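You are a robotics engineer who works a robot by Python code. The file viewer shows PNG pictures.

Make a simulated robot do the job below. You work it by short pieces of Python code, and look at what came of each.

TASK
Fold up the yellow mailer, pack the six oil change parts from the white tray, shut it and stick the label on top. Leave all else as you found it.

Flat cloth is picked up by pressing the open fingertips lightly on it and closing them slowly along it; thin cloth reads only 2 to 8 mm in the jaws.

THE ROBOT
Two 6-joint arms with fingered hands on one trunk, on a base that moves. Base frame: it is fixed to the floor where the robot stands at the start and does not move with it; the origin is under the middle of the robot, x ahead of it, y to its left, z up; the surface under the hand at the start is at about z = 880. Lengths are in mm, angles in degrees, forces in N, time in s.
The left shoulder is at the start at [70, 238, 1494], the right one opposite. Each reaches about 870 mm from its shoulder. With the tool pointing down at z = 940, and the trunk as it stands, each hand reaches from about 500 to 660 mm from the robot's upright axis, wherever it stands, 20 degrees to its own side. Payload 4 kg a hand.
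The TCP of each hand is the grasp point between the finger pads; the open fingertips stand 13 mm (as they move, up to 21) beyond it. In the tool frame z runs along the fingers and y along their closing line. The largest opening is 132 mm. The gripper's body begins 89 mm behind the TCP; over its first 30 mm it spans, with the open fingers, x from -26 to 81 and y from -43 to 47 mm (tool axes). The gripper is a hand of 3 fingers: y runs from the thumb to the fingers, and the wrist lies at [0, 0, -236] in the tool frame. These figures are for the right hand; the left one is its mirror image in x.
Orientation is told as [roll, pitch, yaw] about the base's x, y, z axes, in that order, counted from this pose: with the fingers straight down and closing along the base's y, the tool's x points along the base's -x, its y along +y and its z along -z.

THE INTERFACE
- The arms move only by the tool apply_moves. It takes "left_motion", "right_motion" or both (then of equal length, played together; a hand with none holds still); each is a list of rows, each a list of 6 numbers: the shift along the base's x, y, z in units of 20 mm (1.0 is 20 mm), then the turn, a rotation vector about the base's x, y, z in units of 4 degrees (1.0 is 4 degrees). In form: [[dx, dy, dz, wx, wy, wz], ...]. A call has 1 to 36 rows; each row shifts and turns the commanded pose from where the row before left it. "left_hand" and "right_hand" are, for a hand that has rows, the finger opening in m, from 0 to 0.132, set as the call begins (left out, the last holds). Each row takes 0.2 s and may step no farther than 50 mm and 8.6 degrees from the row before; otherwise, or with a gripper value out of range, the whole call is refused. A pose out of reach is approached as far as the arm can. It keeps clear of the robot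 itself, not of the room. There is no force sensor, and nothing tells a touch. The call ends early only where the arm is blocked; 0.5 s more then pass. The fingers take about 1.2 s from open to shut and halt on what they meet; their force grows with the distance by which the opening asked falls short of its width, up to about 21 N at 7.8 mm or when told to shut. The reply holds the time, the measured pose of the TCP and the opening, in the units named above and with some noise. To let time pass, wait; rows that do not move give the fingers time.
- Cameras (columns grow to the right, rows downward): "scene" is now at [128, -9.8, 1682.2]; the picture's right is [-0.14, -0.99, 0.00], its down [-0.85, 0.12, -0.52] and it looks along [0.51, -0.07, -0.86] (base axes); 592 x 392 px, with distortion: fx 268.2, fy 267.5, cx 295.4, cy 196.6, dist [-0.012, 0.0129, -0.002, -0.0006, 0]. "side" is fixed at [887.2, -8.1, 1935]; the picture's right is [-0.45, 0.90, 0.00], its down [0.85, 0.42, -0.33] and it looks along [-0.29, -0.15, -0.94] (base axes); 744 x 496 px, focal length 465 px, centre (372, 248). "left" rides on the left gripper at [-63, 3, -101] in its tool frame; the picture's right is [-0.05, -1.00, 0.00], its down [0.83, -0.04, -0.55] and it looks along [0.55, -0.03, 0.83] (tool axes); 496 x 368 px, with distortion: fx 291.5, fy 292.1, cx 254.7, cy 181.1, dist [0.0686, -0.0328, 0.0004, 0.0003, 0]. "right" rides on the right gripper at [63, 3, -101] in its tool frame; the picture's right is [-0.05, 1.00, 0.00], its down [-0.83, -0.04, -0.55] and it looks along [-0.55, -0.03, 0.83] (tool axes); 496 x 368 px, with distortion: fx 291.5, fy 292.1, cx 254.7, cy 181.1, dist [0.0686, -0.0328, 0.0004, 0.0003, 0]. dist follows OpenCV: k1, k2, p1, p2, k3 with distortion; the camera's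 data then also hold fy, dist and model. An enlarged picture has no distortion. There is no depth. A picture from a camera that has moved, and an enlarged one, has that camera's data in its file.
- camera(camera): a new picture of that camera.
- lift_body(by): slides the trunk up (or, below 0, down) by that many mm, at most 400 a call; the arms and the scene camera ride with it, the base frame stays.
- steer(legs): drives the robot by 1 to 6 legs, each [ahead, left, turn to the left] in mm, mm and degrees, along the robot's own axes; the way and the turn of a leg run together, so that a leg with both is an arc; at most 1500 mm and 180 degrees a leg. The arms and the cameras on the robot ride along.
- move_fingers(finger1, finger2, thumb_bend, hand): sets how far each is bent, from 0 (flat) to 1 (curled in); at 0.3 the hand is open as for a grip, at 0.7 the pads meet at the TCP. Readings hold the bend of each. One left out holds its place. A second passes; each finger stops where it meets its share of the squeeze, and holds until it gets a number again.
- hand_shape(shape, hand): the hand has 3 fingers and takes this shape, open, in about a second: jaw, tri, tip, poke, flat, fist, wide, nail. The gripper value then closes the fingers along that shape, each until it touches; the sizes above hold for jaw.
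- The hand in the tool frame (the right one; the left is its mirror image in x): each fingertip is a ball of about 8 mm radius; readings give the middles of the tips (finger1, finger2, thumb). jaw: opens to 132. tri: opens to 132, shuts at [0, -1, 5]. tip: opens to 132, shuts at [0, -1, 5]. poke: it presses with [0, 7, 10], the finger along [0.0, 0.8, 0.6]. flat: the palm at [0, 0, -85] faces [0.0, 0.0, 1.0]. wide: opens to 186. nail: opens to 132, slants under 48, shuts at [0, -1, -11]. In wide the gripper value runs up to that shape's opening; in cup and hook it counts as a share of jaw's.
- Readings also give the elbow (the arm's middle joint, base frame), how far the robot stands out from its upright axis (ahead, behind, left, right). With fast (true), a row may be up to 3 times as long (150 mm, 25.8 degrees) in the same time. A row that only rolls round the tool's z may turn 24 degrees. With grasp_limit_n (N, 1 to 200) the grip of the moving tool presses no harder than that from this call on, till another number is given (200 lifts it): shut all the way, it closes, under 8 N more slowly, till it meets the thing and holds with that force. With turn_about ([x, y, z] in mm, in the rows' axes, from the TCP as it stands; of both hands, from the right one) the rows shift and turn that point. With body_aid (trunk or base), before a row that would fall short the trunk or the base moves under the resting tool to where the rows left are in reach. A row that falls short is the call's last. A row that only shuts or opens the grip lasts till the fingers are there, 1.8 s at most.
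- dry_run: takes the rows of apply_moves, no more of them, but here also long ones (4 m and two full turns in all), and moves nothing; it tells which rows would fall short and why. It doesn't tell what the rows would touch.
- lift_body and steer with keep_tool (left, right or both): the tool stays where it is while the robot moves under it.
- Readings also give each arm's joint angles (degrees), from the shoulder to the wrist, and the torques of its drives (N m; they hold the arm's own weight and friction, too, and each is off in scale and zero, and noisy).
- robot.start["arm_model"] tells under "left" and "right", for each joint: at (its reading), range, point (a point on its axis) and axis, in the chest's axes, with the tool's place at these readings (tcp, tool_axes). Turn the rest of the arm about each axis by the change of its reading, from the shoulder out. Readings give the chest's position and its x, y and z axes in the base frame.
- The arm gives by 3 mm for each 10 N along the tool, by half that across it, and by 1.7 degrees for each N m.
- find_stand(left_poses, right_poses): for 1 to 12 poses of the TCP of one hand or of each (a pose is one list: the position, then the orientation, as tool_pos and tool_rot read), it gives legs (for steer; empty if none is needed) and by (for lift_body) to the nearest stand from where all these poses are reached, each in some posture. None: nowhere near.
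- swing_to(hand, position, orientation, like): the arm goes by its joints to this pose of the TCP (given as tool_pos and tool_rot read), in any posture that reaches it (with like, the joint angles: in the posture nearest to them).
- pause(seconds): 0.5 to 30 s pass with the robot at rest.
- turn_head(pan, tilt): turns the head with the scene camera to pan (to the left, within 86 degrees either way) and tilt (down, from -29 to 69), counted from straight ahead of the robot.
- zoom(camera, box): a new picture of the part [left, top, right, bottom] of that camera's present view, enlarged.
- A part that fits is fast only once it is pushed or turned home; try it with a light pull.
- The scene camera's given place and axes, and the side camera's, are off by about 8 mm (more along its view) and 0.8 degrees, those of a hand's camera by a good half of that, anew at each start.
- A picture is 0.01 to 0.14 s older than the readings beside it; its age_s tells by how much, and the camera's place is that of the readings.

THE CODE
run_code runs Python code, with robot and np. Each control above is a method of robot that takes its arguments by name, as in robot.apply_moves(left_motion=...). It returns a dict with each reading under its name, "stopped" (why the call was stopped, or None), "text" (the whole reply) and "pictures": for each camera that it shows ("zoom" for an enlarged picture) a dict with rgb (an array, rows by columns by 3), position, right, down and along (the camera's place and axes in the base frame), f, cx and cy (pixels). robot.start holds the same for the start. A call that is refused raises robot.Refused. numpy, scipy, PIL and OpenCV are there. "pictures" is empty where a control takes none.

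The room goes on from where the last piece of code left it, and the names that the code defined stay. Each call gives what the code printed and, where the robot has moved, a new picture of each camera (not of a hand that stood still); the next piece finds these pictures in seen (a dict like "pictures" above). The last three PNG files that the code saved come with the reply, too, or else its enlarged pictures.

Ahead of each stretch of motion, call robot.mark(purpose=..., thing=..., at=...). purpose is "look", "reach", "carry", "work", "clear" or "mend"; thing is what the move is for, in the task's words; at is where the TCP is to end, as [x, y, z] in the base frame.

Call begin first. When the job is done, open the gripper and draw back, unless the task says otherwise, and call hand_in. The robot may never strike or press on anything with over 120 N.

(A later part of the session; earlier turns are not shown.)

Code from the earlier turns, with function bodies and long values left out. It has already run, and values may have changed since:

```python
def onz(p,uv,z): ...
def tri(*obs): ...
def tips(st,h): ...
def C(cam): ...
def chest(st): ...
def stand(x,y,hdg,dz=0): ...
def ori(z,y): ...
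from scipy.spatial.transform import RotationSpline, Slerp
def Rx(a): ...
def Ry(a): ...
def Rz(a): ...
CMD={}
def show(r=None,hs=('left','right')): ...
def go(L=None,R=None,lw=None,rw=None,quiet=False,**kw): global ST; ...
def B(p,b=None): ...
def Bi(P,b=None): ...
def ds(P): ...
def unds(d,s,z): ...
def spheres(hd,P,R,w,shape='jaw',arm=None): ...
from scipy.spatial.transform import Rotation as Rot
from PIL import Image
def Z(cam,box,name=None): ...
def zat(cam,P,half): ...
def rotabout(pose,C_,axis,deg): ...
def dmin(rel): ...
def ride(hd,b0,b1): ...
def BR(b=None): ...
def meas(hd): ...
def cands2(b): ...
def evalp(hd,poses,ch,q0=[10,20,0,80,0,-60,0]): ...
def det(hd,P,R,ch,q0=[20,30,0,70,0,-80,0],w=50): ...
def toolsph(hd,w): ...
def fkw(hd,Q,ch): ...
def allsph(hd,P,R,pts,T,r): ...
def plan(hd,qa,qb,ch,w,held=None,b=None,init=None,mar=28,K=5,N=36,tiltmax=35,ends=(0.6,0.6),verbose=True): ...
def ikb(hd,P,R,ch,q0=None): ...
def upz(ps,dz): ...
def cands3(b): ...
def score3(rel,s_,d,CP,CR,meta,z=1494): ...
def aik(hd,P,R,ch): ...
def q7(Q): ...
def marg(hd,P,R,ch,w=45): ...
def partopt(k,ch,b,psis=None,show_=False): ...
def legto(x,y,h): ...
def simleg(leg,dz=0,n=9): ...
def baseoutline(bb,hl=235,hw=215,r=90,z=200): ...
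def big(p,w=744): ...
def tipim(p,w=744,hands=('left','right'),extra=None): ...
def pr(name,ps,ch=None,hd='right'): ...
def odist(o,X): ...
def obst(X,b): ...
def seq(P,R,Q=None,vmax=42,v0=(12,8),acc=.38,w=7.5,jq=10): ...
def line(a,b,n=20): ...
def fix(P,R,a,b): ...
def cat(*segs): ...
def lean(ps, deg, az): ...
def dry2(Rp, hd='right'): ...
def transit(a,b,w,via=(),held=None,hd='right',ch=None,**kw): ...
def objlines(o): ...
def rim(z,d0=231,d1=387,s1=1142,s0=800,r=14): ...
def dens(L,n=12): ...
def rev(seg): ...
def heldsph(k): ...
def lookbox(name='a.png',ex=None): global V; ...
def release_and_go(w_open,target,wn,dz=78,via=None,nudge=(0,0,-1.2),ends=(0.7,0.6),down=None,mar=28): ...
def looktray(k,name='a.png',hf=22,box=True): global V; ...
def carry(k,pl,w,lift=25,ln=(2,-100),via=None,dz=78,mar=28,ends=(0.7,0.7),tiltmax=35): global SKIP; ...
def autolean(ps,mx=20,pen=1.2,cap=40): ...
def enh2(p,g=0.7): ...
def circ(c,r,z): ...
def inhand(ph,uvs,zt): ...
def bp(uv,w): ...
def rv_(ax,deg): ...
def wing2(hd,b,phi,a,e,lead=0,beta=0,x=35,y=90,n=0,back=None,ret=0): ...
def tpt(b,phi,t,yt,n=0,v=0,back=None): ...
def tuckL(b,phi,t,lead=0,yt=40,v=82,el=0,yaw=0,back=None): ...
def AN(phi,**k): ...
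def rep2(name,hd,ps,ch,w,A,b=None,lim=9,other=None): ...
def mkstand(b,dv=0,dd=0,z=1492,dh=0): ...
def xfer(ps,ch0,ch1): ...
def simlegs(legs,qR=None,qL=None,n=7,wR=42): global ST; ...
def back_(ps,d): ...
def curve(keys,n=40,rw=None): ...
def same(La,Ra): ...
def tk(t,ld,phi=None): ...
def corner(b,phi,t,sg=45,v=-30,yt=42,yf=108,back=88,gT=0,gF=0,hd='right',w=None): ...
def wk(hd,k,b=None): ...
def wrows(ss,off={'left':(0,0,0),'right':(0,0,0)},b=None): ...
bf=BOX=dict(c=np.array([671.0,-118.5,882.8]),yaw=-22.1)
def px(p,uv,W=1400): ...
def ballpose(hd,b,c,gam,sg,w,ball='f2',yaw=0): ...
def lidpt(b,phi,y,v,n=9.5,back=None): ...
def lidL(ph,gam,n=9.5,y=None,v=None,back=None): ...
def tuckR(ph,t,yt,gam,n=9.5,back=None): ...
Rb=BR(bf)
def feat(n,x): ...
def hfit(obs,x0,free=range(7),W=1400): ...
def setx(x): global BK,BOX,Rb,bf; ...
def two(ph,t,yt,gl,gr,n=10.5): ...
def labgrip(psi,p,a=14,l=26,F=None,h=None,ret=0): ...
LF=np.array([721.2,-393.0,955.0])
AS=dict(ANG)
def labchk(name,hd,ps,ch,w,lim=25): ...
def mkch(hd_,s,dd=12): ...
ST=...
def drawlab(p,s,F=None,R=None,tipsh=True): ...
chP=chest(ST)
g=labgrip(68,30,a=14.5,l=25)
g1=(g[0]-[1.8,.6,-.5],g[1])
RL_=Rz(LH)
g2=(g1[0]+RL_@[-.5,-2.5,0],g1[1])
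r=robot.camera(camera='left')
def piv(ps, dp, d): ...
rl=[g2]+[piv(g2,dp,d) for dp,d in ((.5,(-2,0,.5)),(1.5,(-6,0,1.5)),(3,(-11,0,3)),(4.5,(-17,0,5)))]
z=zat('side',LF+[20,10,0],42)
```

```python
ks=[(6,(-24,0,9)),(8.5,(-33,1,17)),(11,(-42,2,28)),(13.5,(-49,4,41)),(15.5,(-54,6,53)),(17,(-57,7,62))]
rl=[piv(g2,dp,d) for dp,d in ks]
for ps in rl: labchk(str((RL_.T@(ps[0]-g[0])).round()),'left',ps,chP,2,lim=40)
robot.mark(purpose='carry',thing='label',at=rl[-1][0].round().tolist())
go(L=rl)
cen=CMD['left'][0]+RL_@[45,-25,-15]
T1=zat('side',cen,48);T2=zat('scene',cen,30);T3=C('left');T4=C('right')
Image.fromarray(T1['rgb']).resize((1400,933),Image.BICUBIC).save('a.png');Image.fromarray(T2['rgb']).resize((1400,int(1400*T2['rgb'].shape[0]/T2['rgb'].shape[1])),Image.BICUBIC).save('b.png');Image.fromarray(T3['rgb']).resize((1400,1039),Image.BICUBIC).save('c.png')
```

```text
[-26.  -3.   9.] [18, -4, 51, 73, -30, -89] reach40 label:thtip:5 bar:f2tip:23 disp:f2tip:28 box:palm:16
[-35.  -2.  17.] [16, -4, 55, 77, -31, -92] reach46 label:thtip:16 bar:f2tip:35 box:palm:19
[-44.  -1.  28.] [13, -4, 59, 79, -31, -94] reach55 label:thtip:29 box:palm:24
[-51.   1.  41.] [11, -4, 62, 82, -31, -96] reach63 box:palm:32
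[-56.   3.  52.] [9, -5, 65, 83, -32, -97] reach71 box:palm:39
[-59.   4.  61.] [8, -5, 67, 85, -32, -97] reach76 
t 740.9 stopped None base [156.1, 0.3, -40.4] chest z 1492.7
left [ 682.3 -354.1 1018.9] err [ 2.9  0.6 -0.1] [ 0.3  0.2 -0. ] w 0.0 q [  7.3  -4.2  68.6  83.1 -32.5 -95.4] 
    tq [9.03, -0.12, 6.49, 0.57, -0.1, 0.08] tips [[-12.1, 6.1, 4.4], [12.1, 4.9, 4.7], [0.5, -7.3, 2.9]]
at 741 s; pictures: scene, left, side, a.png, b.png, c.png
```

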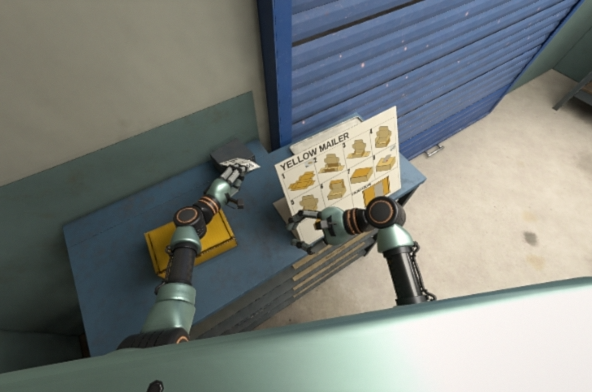

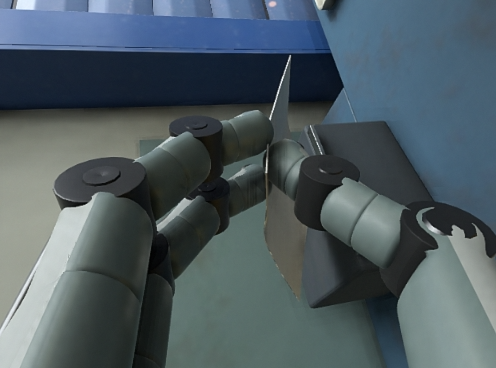

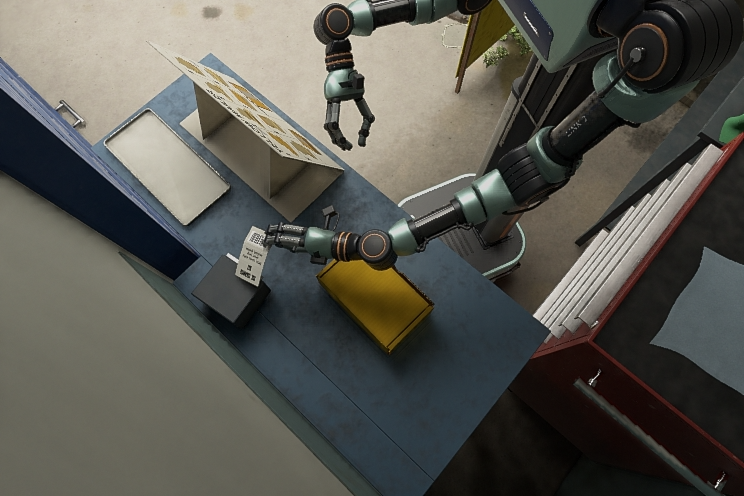

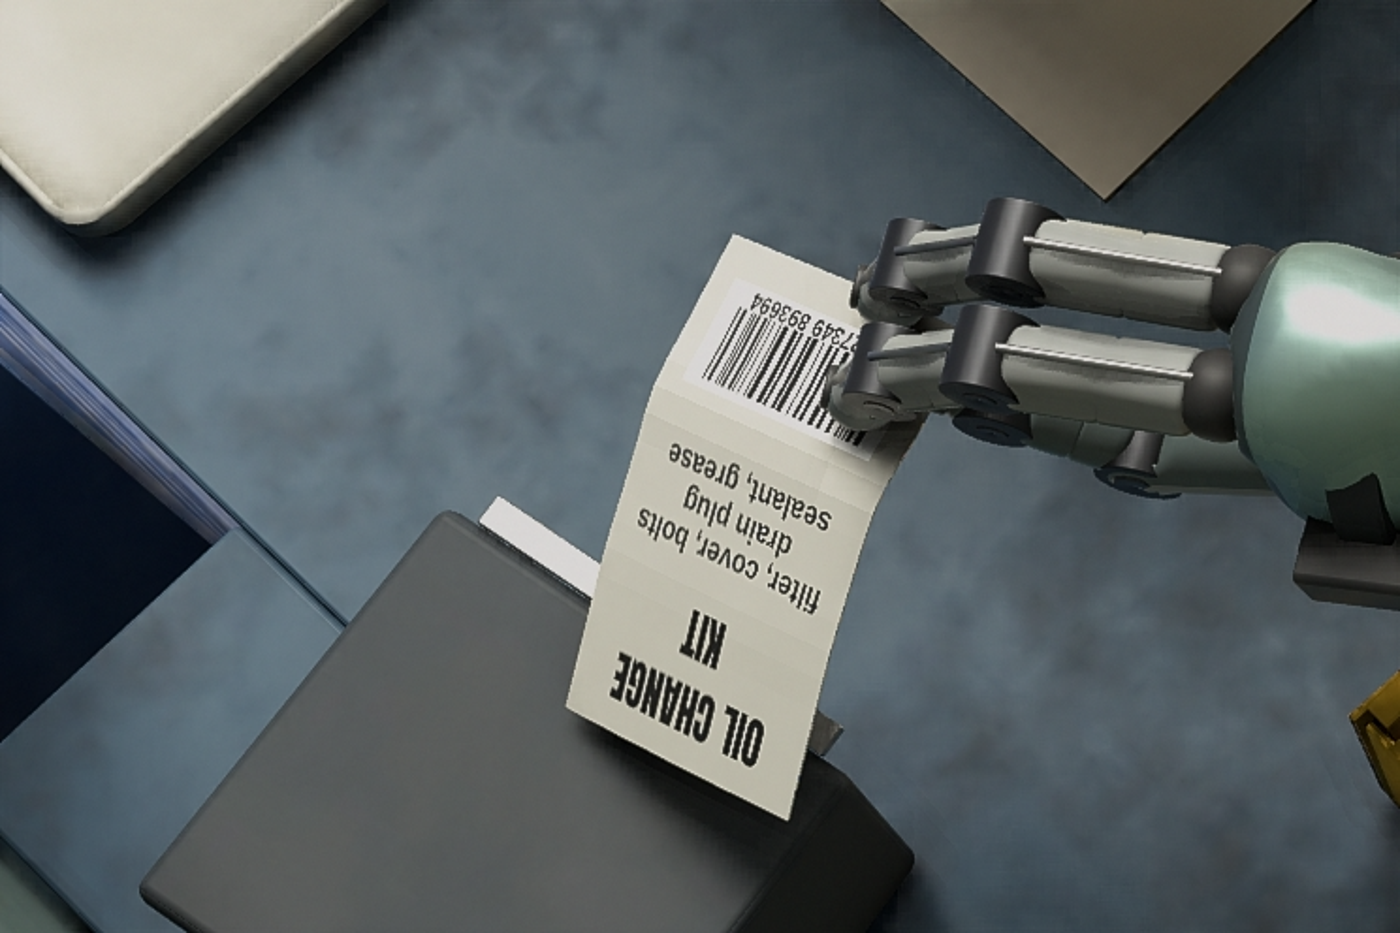

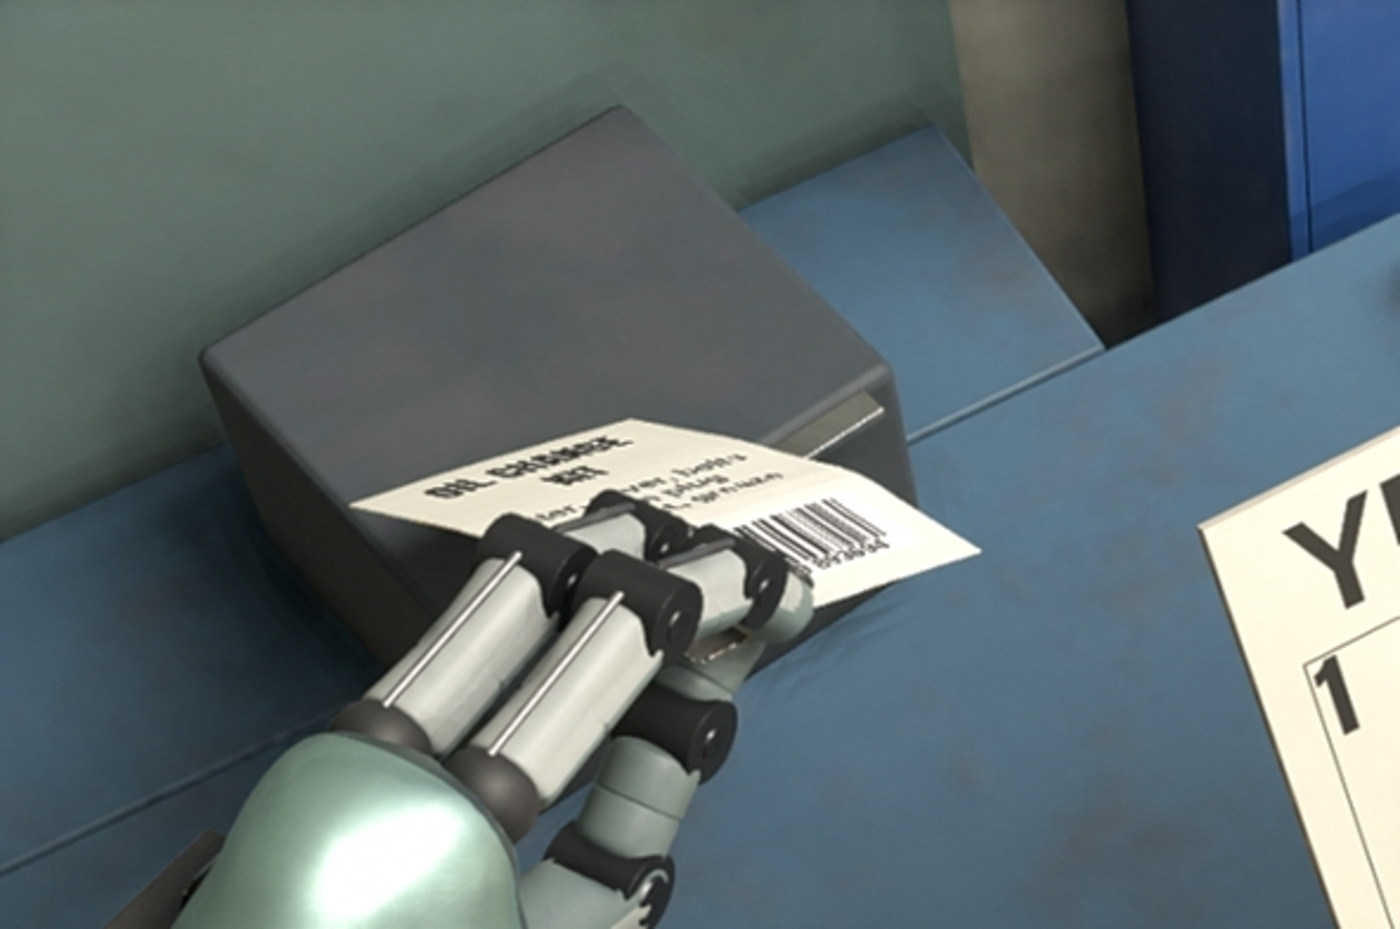

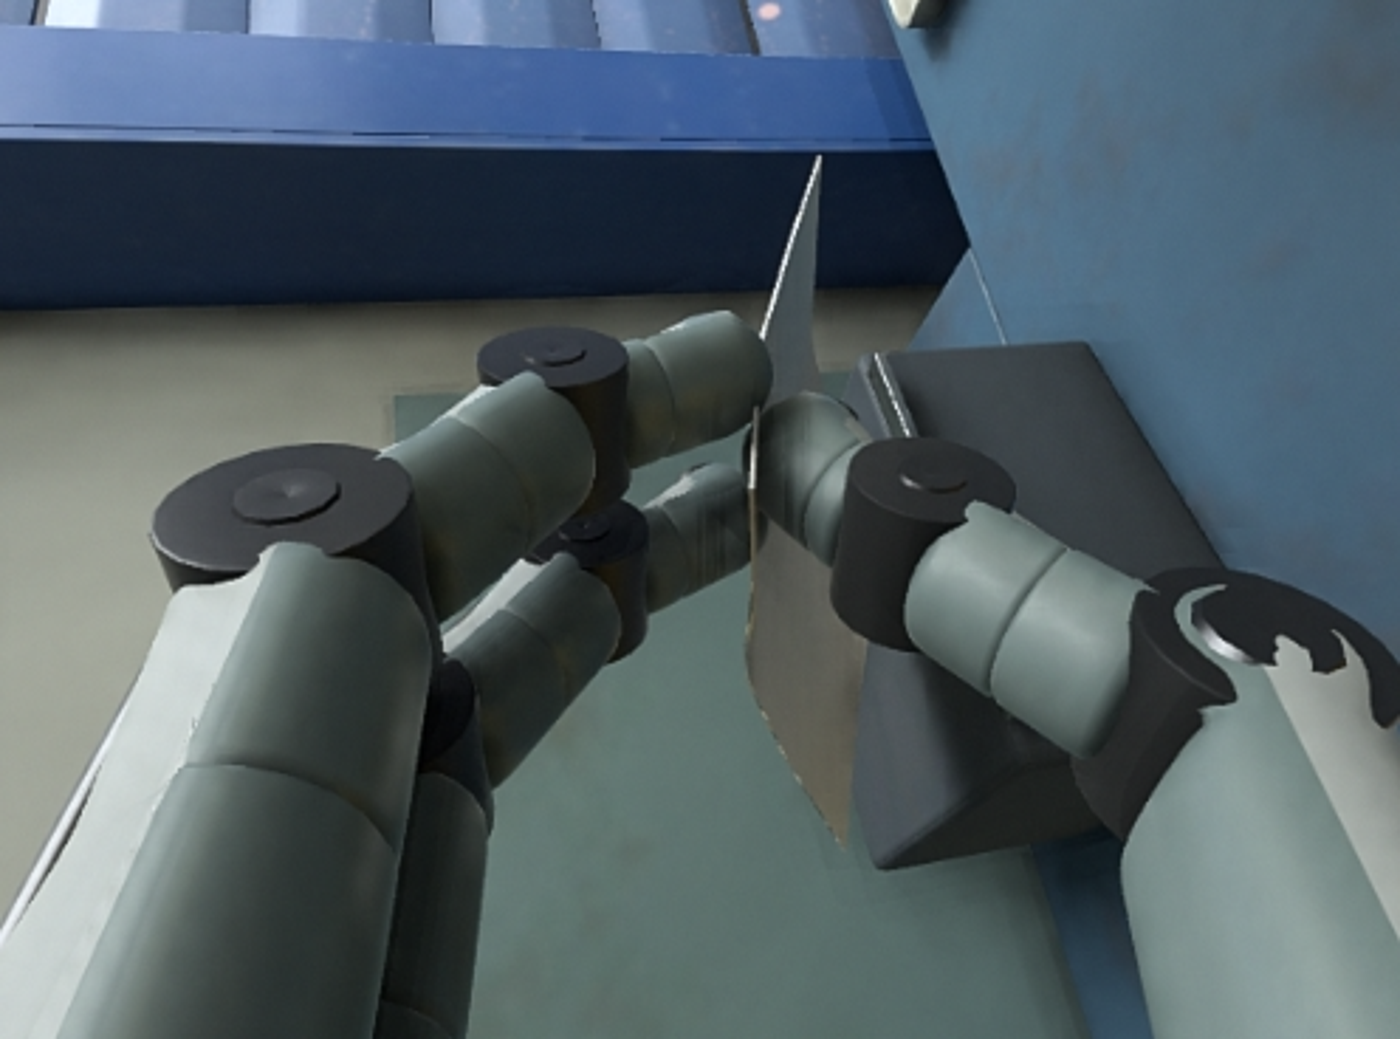

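```python
Pm,Rm=meas('left');pin=Pm+Rm@[0,-.5,4.5];LP={}
for k,ob in {'FR':[(T1,(733,235)),(T2,(981,549)),(T3,(819,156))],'BR':[(T1,(567,707)),(T2,(630,418))],'BL':[(T1,(790,820)),(T2,(349,506)),(T3,(847,848))],'bendR':[(T1,(655,385)),(T2,(838,465))]}.items():
    X,e=tri(*[(p,px(p,uv)) for p,uv in ob]);X2,e2=tri(*[(p,px(p,uv)) for p,uv in ob[:2]]);LP[k]=X;print(k,(RL_.T@(X-LF)).round(1),e,(RL_.T@(X2-LF)).round(1),'tool',(Rm.T@(X-Pm)).round(1))
print('pinch',(RL_.T@(pin-LF)).round(1))
d_=LP['BL']-LP['BR'];print(np.linalg.norm(d_),np.degrees(np.arctan2(d_[1],d_[0]))-90,d_[2])
d_=LP['BR']-LP['FR'];print(np.linalg.norm(d_),np.degrees(np.arctan2(d_[1],d_[0])),d_[2])
```

```text
FR [-49.7 -25.1  41.8] [0.8, 1.2, 1.0] [-49.5 -26.   39.3] tool [-27.7  -9.5  55.9]
BR [54.8 -2.4  3.9] [0.0, 0.0] [54.8 -2.4  3.9] tool [ 77.8 -42.1  82.1]
BL [50.  66.7 36.4] [0.6, 0.6, 0.8] [50.3 66.7 35.2] tool [ 99.2 -25.6  10.5]
bendR [-11.7 -17.4  39.3] [0.7, 0.7] [-11.7 -17.4  39.3] tool [ 10.5 -10.3  63.3]
pinch [-41.9  29.7  62.4]
76.48256574247701 -3.3245108000571975 32.44273642060875
113.49097368850079 4.978385020873033 -37.89580515000546
at 741 s; pictures: none, as the robot has not moved
```

```python
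def pinchpose(b,c,psi,p,roll=0):
    R=BR(b)@Rz(-psi)@Ry(p)@Rx(roll)@ori([1,0,0],[0,0,1]);return B(c,b)-R@[0,-.5,4.5],R
for hd_,s,d in ((-19.5,330,-297),(-18,340,-300),(-17,350,-300),(-20,320,-292)):
    p=unds(d,s,0);ch=stand(p[0],p[1],hd_,-1.5);print('--',hd_,s,d,round(-d-dmin(hd_+15.9)))
    labchk('L','left',pinchpose(bf,(-39.5,3,92),73.4,39),ch,2);labchk('Lhi','left',pinchpose(bf,(-37,3,140),73.4,10),ch,2)
    for u,v,sg,yw in ((10,-40,62,-33),(20,-36,64,-34),(-45,-45,60,-25)):
        ps=ballpose('right',bf,(u,v,80),0,sg,4,yaw=yw);labchk('u%d R%d,%d %s'%(u,sg,yw,Bi(ps[0]-236*ps[1][:,2]).round()),'right',ps,ch,4,lim=70)
```

```text
-- -19.5 330 -297 24
L [1, -7, 86, 44, -75, -82] reach132 box:th:4
Lhi [1, 1, 74, 85, -72, -102] reach94 box:th:22
u10 R62,-33 [-111. -208.  204.] [-2, -6, 81, 57, -55, 7] reach116 box:f2tip:2 sign:wrist:33
u20 R64,-34 [-106. -205.  196.] [0, -6, 78, 60, -53, 4] reach107 box:f2tip:1 sign:wrist:32
u-45 R60,-25 [-140. -224.  211.] [-7, -4, 88, 57, -63, 5] reach140 box:f2tip:2 sign:wrist:39
-- -18 340 -300 31
L [2, -7, 84, 44, -76, -83] reach127 box:th:4
Lhi [3, 1, 72, 84, -74, -103] reach89 box:th:22
u10 R62,-33 [-111. -208.  204.] [-2, -6, 81, 57, -53, 8] reach118 box:f2tip:2 sign:wrist:33
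u20 R64,-34 [-106. -205.  196.] [-1, -6, 79, 60, -51, 5] reach109 box:f2tip:1 sign:wrist:32
u-45 R60,-25 [-140. -224.  211.] [-8, -4, 89, 56, -62, 6] reach142 box:f2tip:2 sign:wrist:39
-- -17 350 -300 33
L [3, -6, 84, 45, -77, -84] reach125 box:th:4
Lhi [4, 1, 71, 85, -75, -103] reach86 box:th:22
u10 R62,-33 [-111. -208.  204.] [-3, -7, 82, 56, -52, 8] reach120 box:f2tip:2 sign:wrist:33
u20 R64,-34 [-106. -205.  196.] [-2, -7, 79, 59, -50, 6] reach111 box:f2tip:1 sign:wrist:32
u-45 R60,-25 [-140. -224.  211.] [-9, -5, 89, 56, -61, 6] reach144 box:f2tip:2 sign:wrist:39
-- -20 320 -292 18
L [0, -8, 87, 43, -75, -82] reach135 box:th:4
Lhi [0, 0, 75, 84, -72, -102] reach98 box:th:22
u10 R62,-33 [-111. -208.  204.] [-2, -5, 82, 58, -55, 7] reach118 box:f2tip:2 sign:wrist:33
u20 R64,-34 [-106. -205.  196.] [-1, -5, 79, 61, -53, 4] reach110 box:f2tip:1 sign:wrist:32
u-45 R60,-25 [-140. -224.  211.] [-8, -3, 89, 58, -64, 5] reach142 box:f2tip:2 sign:wrist:39
at 741 s; pictures: none, as the robot has not moved
```

```python
pQ=unds(-299,333,0);chQ=stand(pQ[0],pQ[1],-19.5,-1.5)
rl=[piv(g2,dp,d) for dp,d in ((18,(-61,9,68)),(19.5,(-69,14,78)),(20.5,(-76,19,86)),(21,(-79,21,89)))]
p1=xfer(rl[-1],chP,chQ);print(Bi(p1[0]).round());labchk('end','left',p1,chQ,2,lim=60)
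QL=aik('left',*rl[-1],chP)[0][0]
simlegs([{'to':(pQ[0],pQ[1],-19.5)}],qL=QL,n=5)
```

```text
[ 93.  53. 163.]
end [2, -5, 77, 86, -33, -98] reach103 box:th:43
leg [ 5.7 51.3 20.9]
[-317.  381.] -24 edge gap 43 [[(48, 'lid'), (62, 'body')], [(62, 'sign'), (108, 'stand')]]
[-311.  370.] -19 edge gap 43 [[(43, 'body'), (46, 'lid')], [(55, 'sign'), (122, 'stand')]]
[-306.  358.] -14 edge gap 45 [[(43, 'body'), (46, 'lid')], [(72, 'sign'), (112, 'body')]]
[-302.  346.] -9 edge gap 49 [[(43, 'body'), (46, 'lid')], [(86, 'sign'), (94, 'body')]]
[-299.  333.] -4 edge gap 56 [[(43, 'body'), (46, 'lid')], [(89, 'sign'), (91, 'body')]]
at 741 s; pictures: none, as the robot has not moved
```

```python
robot.mark(purpose='carry',thing='label',at=p1[0].round().tolist())
ok=go(L=rl,quiet=True)
if ok:
    b0_=list(ST['robot x, y, heading']);ST=robot.steer(legs=[legto(pQ[0],pQ[1],-19.5)]);print(ST['stopped'])
    for hd in CMD: ride(hd,b0_,ST['robot x, y, heading'])
    show(ST);print(ds(np.r_[ST['robot x, y, heading'][:2],0]),Bi(CMD['left'][0]))
chQ=chest(ST)
def three(cen,h1=70,h2=42):
    global T1,T2,T3
    T1=zat('side',cen,h1);T2=zat('scene',cen,h2);T3=C('left')
    for p,n in((T1,'a.png'),(T2,'b.png'),(T3,'c.png')): Image.fromarray(p['rgb']).resize((1400,int(1400*p['rgb'].shape[0]/p['rgb'].shape[1])),Image.BICUBIC).save(n)
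three(B([60,10,100]),80,50)
```

```text
None
t 743.9 stopped None base [184.6, 40.8, -18.6] chest z 1493.3
left [ 780.4  -88.2 1045.9] err [ 2.9 -1.8  0.2] [ 0.1  0.5 -0.1] w 0.0 q [  1.2  -4.5  77.9  85.  -33.6 -95.5] 
    tq [7.34, -1.07, 6.64, 0.3, 0.01, 0.06] tips [[-11.7, 7.2, 4.2], [12.1, 4.9, 4.7], [0.5, -7.3, 2.9]]
right [ 532.9 -135.4 1052.7] err [ 3.3 -5.5 -0.3] [ 0.1 -0.1  0.2] w 21.7 q [-13.2   0.7 111.4  53.9 -84.7 -10.9] 
    tq [4.56, -0.67, 7.26, 0.71, 0.27, -0.06] tips [[12.3, 19.3, 5.6], [-11.9, 19.1, 5.3], [-0.1, -20.2, 4.1]]
[-300.6  334.3    0. ] [ 87.2  62.  162.9]
at 744 s; pictures: scene, right, left, side, a.png, b.png, c.png
```

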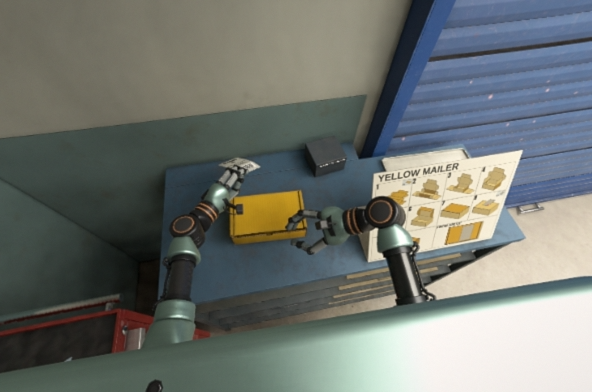

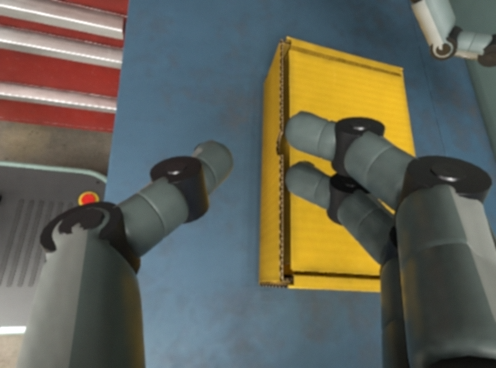

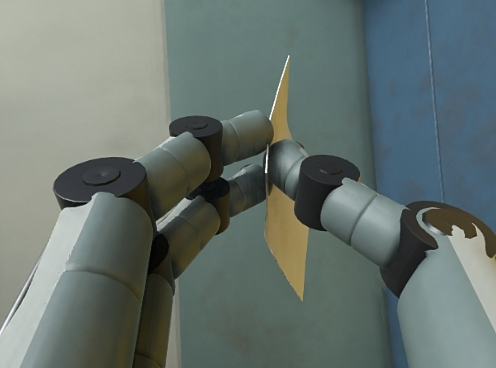

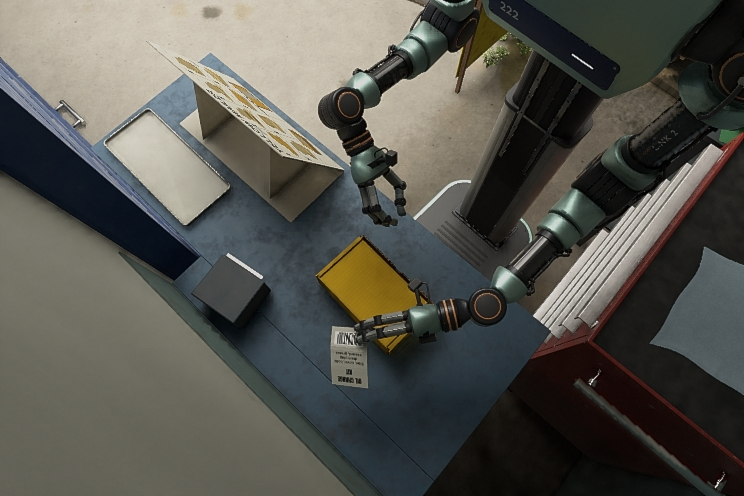

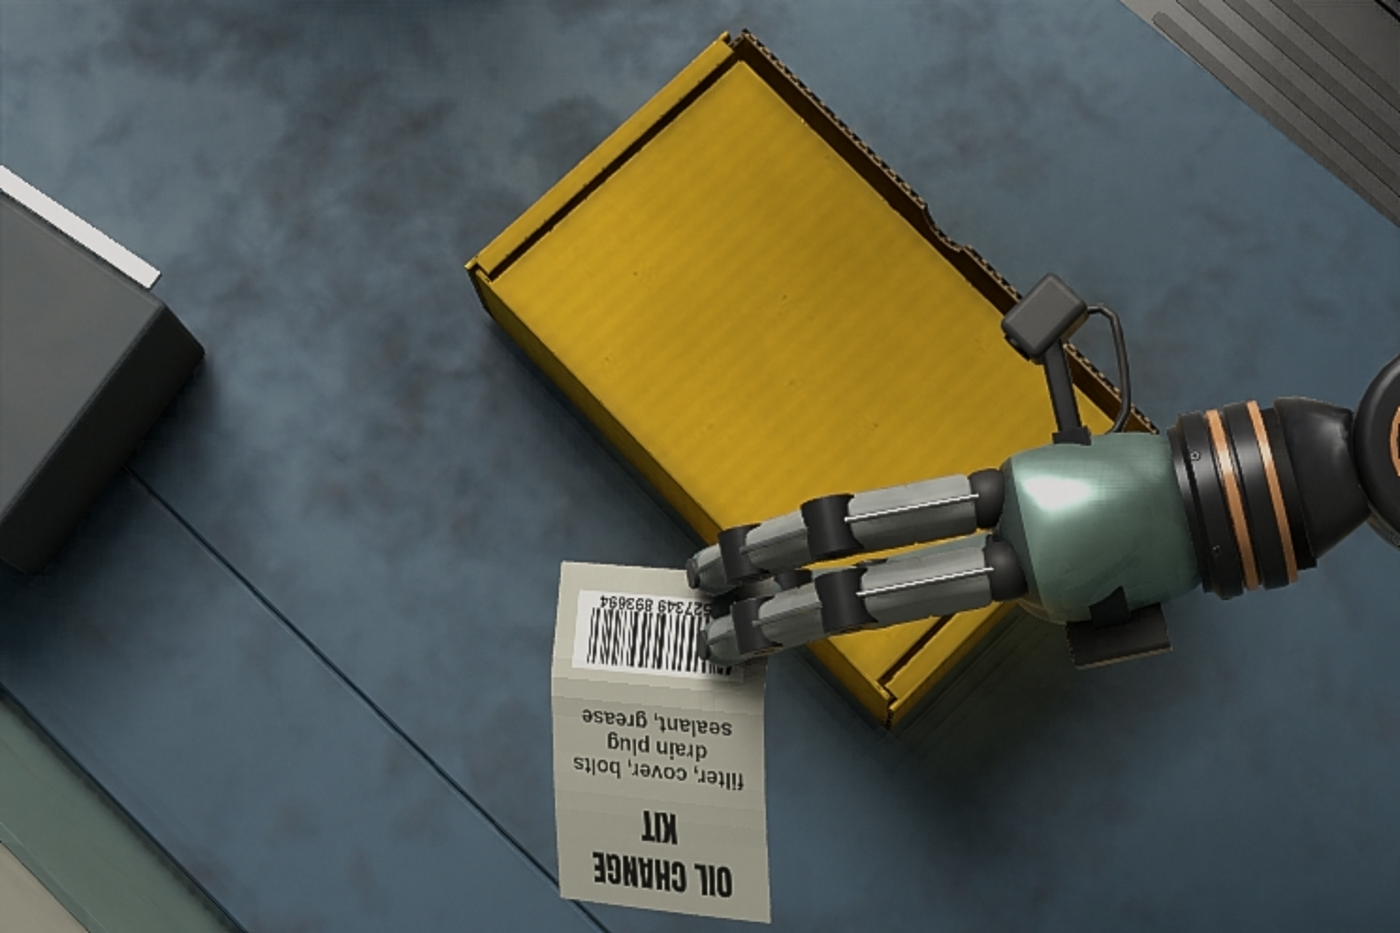

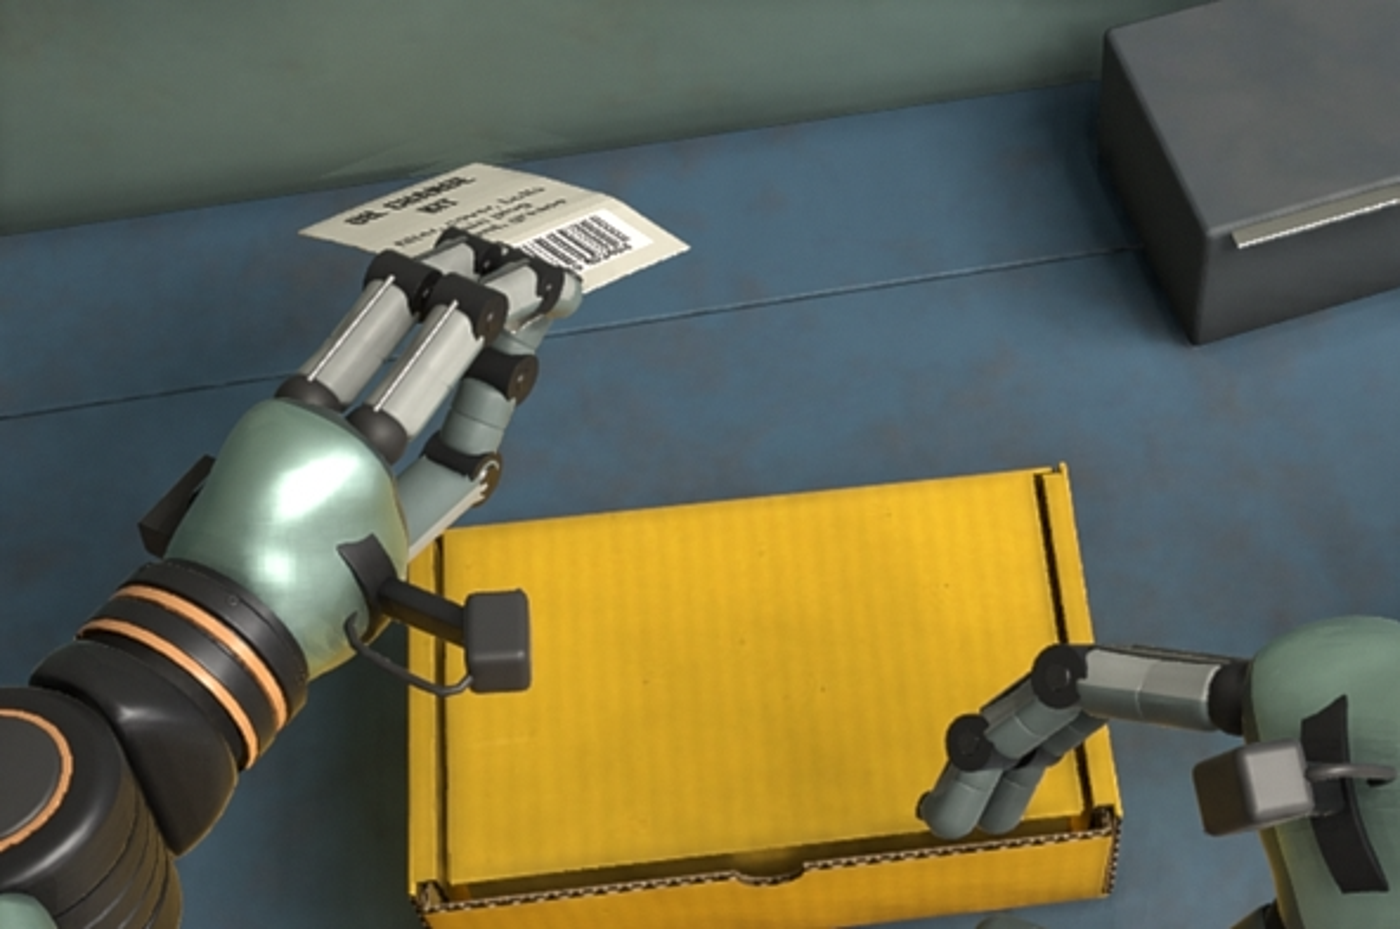

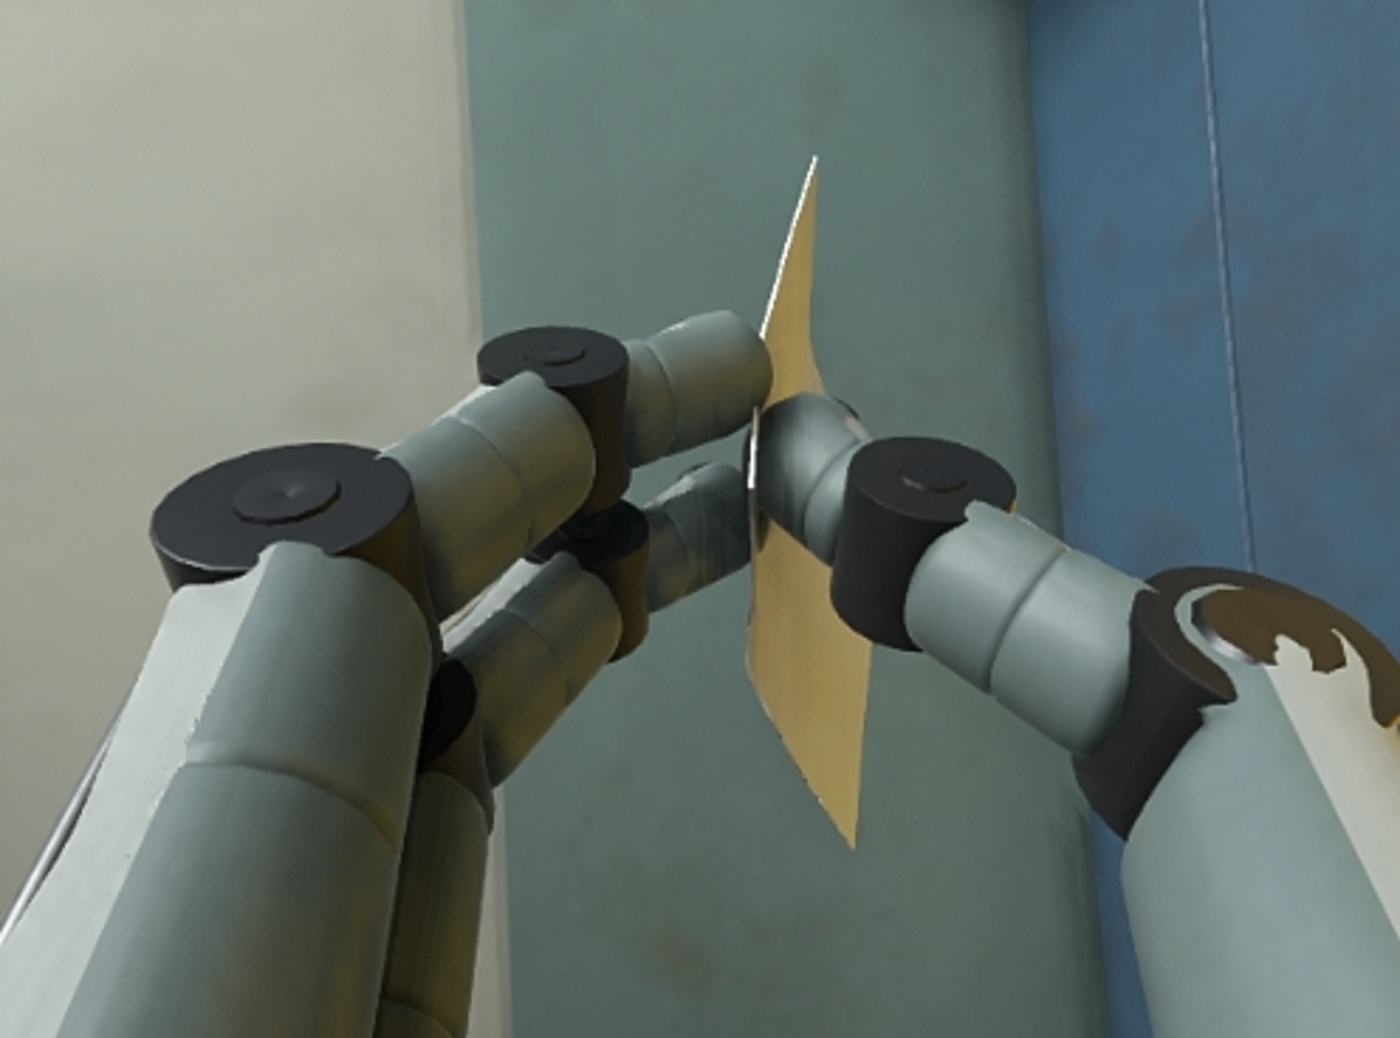

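```python
def T(ob):
    return tri(*[(p,px(p,uv)) for p,uv in ob])
for k,ob in {'KR':[(T1,(740,60)),(T2,(1080,818))],'HR':[(T1,(488,284)),(T2,(1035,474))],'HL':[(T1,(879,683)),(T2,(447,531))]}.items():
    X,e=T(ob);print(k,Bi(X).round(1),e)
print('KL',Bi(onz(T2,px(T2,(449,884)),882.8+67)).round(1))
Pm,Rm=meas('left');pin=Pm+Rm@[0,-.5,4.5];LT={}
for k,ob in {'FR':[(T1,(562,561)),(T2,(690,247)),(T3,(815,156))],'BR':[(T1,(561,897)),(T2,(478,162))],'BL':[(T1,(771,923)),(T2,(298,232)),(T3,(855,850))]}.items():
    X,e=T(ob);X2,_=T(ob[:2]);LT[k]=Rm.T@(X2-Pm);print(k,Bi(X).round(1),e,Bi(X2).round(1),'tool',LT[k].round(1))
print(Bi(pin),np.linalg.norm(LT['BL']-LT['BR']))
for psi,p,ro in ((73.4,9,0),(73.4,4,0),(73.4,0,0),(73.4,9,-10),(73.4,9,10),(75,4,-8)):
    P,R=pinchpose(bf,(0,0,0),psi,p,ro);print(psi,p,ro,{k:Bi(P+R@v).round(0).tolist() for k,v in LT.items()})
```

```text
KR [ -65.8 -103.1   63. ] [0.7, 0.7]
HR [  65.6 -104.1   65.6] [0.2, 0.2]
HL [ 64.1 103.1  68.5] [1.7, 1.7]
KL [-66.5 102.2  67. ]
FR [119.5   7.2 146.6] [0.8, 1.6, 1.1] [120.1   6.8 143.4] tool [-29.  -10.6  57.1]
BR [194.6  83.1 107. ] [0.8, 0.8] [194.6  83.1 107. ] tool [ 75.9 -42.8  82.7]
BL [149.4 139.1 135.4] [0.9, 1.2, 1.0] [149.9 139.5 133. ] tool [ 98.1 -28.2  10.9]
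[ 94.2  58.9 161.9] 76.5411230719475
73.4 9 0 {'FR': [-13.0, -57.0, -18.0], 'BR': [93.0, -46.0, -54.0], 'BL': [95.0, 26.0, -28.0]}
73.4 4 0 {'FR': [-13.0, -58.0, -14.0], 'BR': [94.0, -50.0, -48.0], 'BL': [95.0, 24.0, -28.0]}
73.4 0 0 {'FR': [-13.0, -59.0, -10.0], 'BR': [95.0, -53.0, -42.0], 'BL': [96.0, 22.0, -28.0]}
73.4 9 -10 {'FR': [-14.0, -58.0, -13.0], 'BR': [84.0, -47.0, -66.0], 'BL': [88.0, 27.0, -45.0]}
73.4 9 10 {'FR': [-12.0, -55.0, -23.0], 'BR': [99.0, -46.0, -40.0], 'BL': [99.0, 24.0, -11.0]}
75 4 -8 {'FR': [-16.0, -58.0, -10.0], 'BR': [86.0, -54.0, -58.0], 'BL': [91.0, 21.0, -41.0]}
at 744 s; pictures: none, as the robot has not moved
```

```python
PSI=73.4
DK=[(-39,-4.5,134,9),(-39.5,-4,126,10.5),(-40,-3.5,118,14),(-40.5,-3,109,21),(-41,-2.5,101,29),(-41,-2,95,35),(-41,-2,91,39)]
def pinR(u,v,w,sg=62,yw=-33): return ballpose('right',bf,(u,v,w),0,sg,4,yaw=yw)
for k in DK:
    ps=pinchpose(bf,k[:3],PSI,k[3]);Q,re=aik('left',*ps,chQ);N,X,r=spheres('left',*ps,0);h=(X[:,2]-r-882.8);Lb=(X-bf['c'])@Rb;m=(abs(Lb[:,1])<125)&(Lb[:,0]>-88)
    print(k,Q[0].round(),'lowest',N[np.where(m,h,999).argmin()],h[m].min().round(1))
pl=pinchpose(bf,DK[-1][:3],PSI,39)
for u,v,w in ((15,-42,77),(22,-40,77),(5,-72,135)): rep2('R','right',pinR(u,v,w),chQ,4,AS,other=(*pl,0))
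hov=pinchpose(bf,DK[0][:3],PSI,DK[0][3]);preR=pinR(0,-76,140)
rep2('Rpre','right',preR,chQ,4,AS,other=(*hov,0))
k0=CMD['left'];sl=Slerp([0,1],Rot.from_matrix([k0[1],hov[1]]));mid=(k0[0]*.3+hov[0]*.7);mid[2]=k0[0][2]-6
PL,RL=curve([k0,(mid,sl(.75).as_matrix()),hov]);QL=aik('left',PL,RL,chQ)[0];rl=seq(PL,RL,QL,vmax=22,v0=(7,4),acc=.25,w=5)
PR_,RR_=line(CMD['right'],preR,30);rr=seq(PR_,RR_,aik('right',PR_,RR_,chQ)[0],vmax=12,v0=(6,5),w=4)
print(len(rl),len(rr),QL[:,1].min())
for i in range(0,len(rl),2):
    ps=rl[i];rep2('BR%s'%Bi(ps[0]+ps[1]@LT['BR']).round(),'left',ps,chQ,0,AS,other=(*rr[min(i,len(rr)-1)],4))
for ps in rr[::3]: rep2('r','right',ps,chQ,4,AS)
```

```text
(-39, -4.5, 134, 9) [   3.    0.   69.   86.  -73. -105.] lowest th 86.5
(-39.5, -4, 126, 10.5) [   3.    0.   69.   84.  -73. -105.] lowest th 79.9
(-40, -3.5, 118, 14) [   3.   -0.   71.   80.  -72. -103.] lowest th 75.4
(-40.5, -3, 109, 21) [  2.  -1.  75.  71. -71. -97.] lowest th 73.7
(-41, -2.5, 101, 29) [  2.  -3.  80.  59. -72. -90.] lowest th 74.4
(-41, -2, 95, 35) [  2.  -5.  83.  50. -74. -86.] lowest th 75.2
(-41, -2, 91, 39) [  2.  -7.  84.  44. -75. -83.] lowest th 74.8
R r [0, -6, 79, 57, -53, 7] reach110 lid:f2tip:1 sign:wrist:29 OTHER:th:12
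R r [1, -6, 77, 57, -53, 7] reach105 lid:f2tip:1 sign:wrist:28 OTHER:th:12
R r [-4, -2, 94, 55, -60, 18] reach162 sign:wrist:32
Rpre r [-5, -2, 96, 55, -61, 18] reach170 sign:wrist:36
13 12 -4.271764153270057
BR[185.  77. 108.] l [1, -4, 77, 87, -36, -98] reach105 
BR[166.  54. 107.] l [0, -2, 78, 87, -43, -97] reach107 
BR[137.  22. 105.] l [0, -1, 78, 87, -52, -98] reach106 
BR[105.  -9. 102.] l [2, 1, 76, 87, -62, -100] reach100 
BR[ 78. -32.  95.] l [2, 1, 74, 87, -68, -102] reach94 
BR[ 63. -43.  86.] l [3, 0, 71, 86, -71, -104] reach87 
BR[ 54. -51.  80.] l [3, 0, 69, 86, -73, -105] reach82 
r r [-13, 0, 111, 53, -83, -10] reach228 
r r [-11, 0, 106, 56, -77, -2] reach210 
r r [-9, 0, 102, 56, -70, 6] reach192 
r r [-6, -1, 98, 56, -63, 15] reach176
at 744 s; pictures: none, as the robot has not moved
```

```python
eL=np.array([2.5,0.5,0]);f=np.linspace(0,1,len(rl)+1)[1:];rl=[(ps[0]-eL*x,ps[1]) for ps,x in zip(rl,f)]
robot.mark(purpose='carry',thing='label',at=rl[-1][0].round().tolist())
go(L=rl,R=rr,rw=4)
three(B([0,0,80]),62,38)
print(Bi(meas('left')[0]+meas('left')[1]@[0,-.5,4.5]))
```

```text
t 747.0 stopped None base [184.7, 41.0, -18.6] chest z 1493.6
left [ 636.4 -103.5 1019.3] err [ 2.5 -1.8  1.3] [ 0.4  0.3 -0.1] w 0.0 q [   2.7   -0.4   71.1   84.5  -73.  -103.9] 
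    tq [7.49, -0.02, 5.88, 0.73, -0.25, 0.11] tips [[-12.4, 6.1, 3.9], [12.1, 4.9, 4.7], [0.5, -7.3, 2.9]]
right [ 649.3 -180.4 1035.3] err [ 6.  -3.2 -0.3] [-0.2 -0.   0. ] w 3.5 q [ -4.8  -1.1  96.   55.4 -60.8  18.8] 
    tq [7.79, -1.51, 7.5, 0.6, 0.23, -0.04] tips [[12.3, 10.6, 5.9], [-12.2, 10.0, 5.3], [-0.4, -10.2, 4.1]]
[-38.2  -6.7 135.3]
at 747 s; pictures: scene, right, left, side, a.png, b.png, c.png
```

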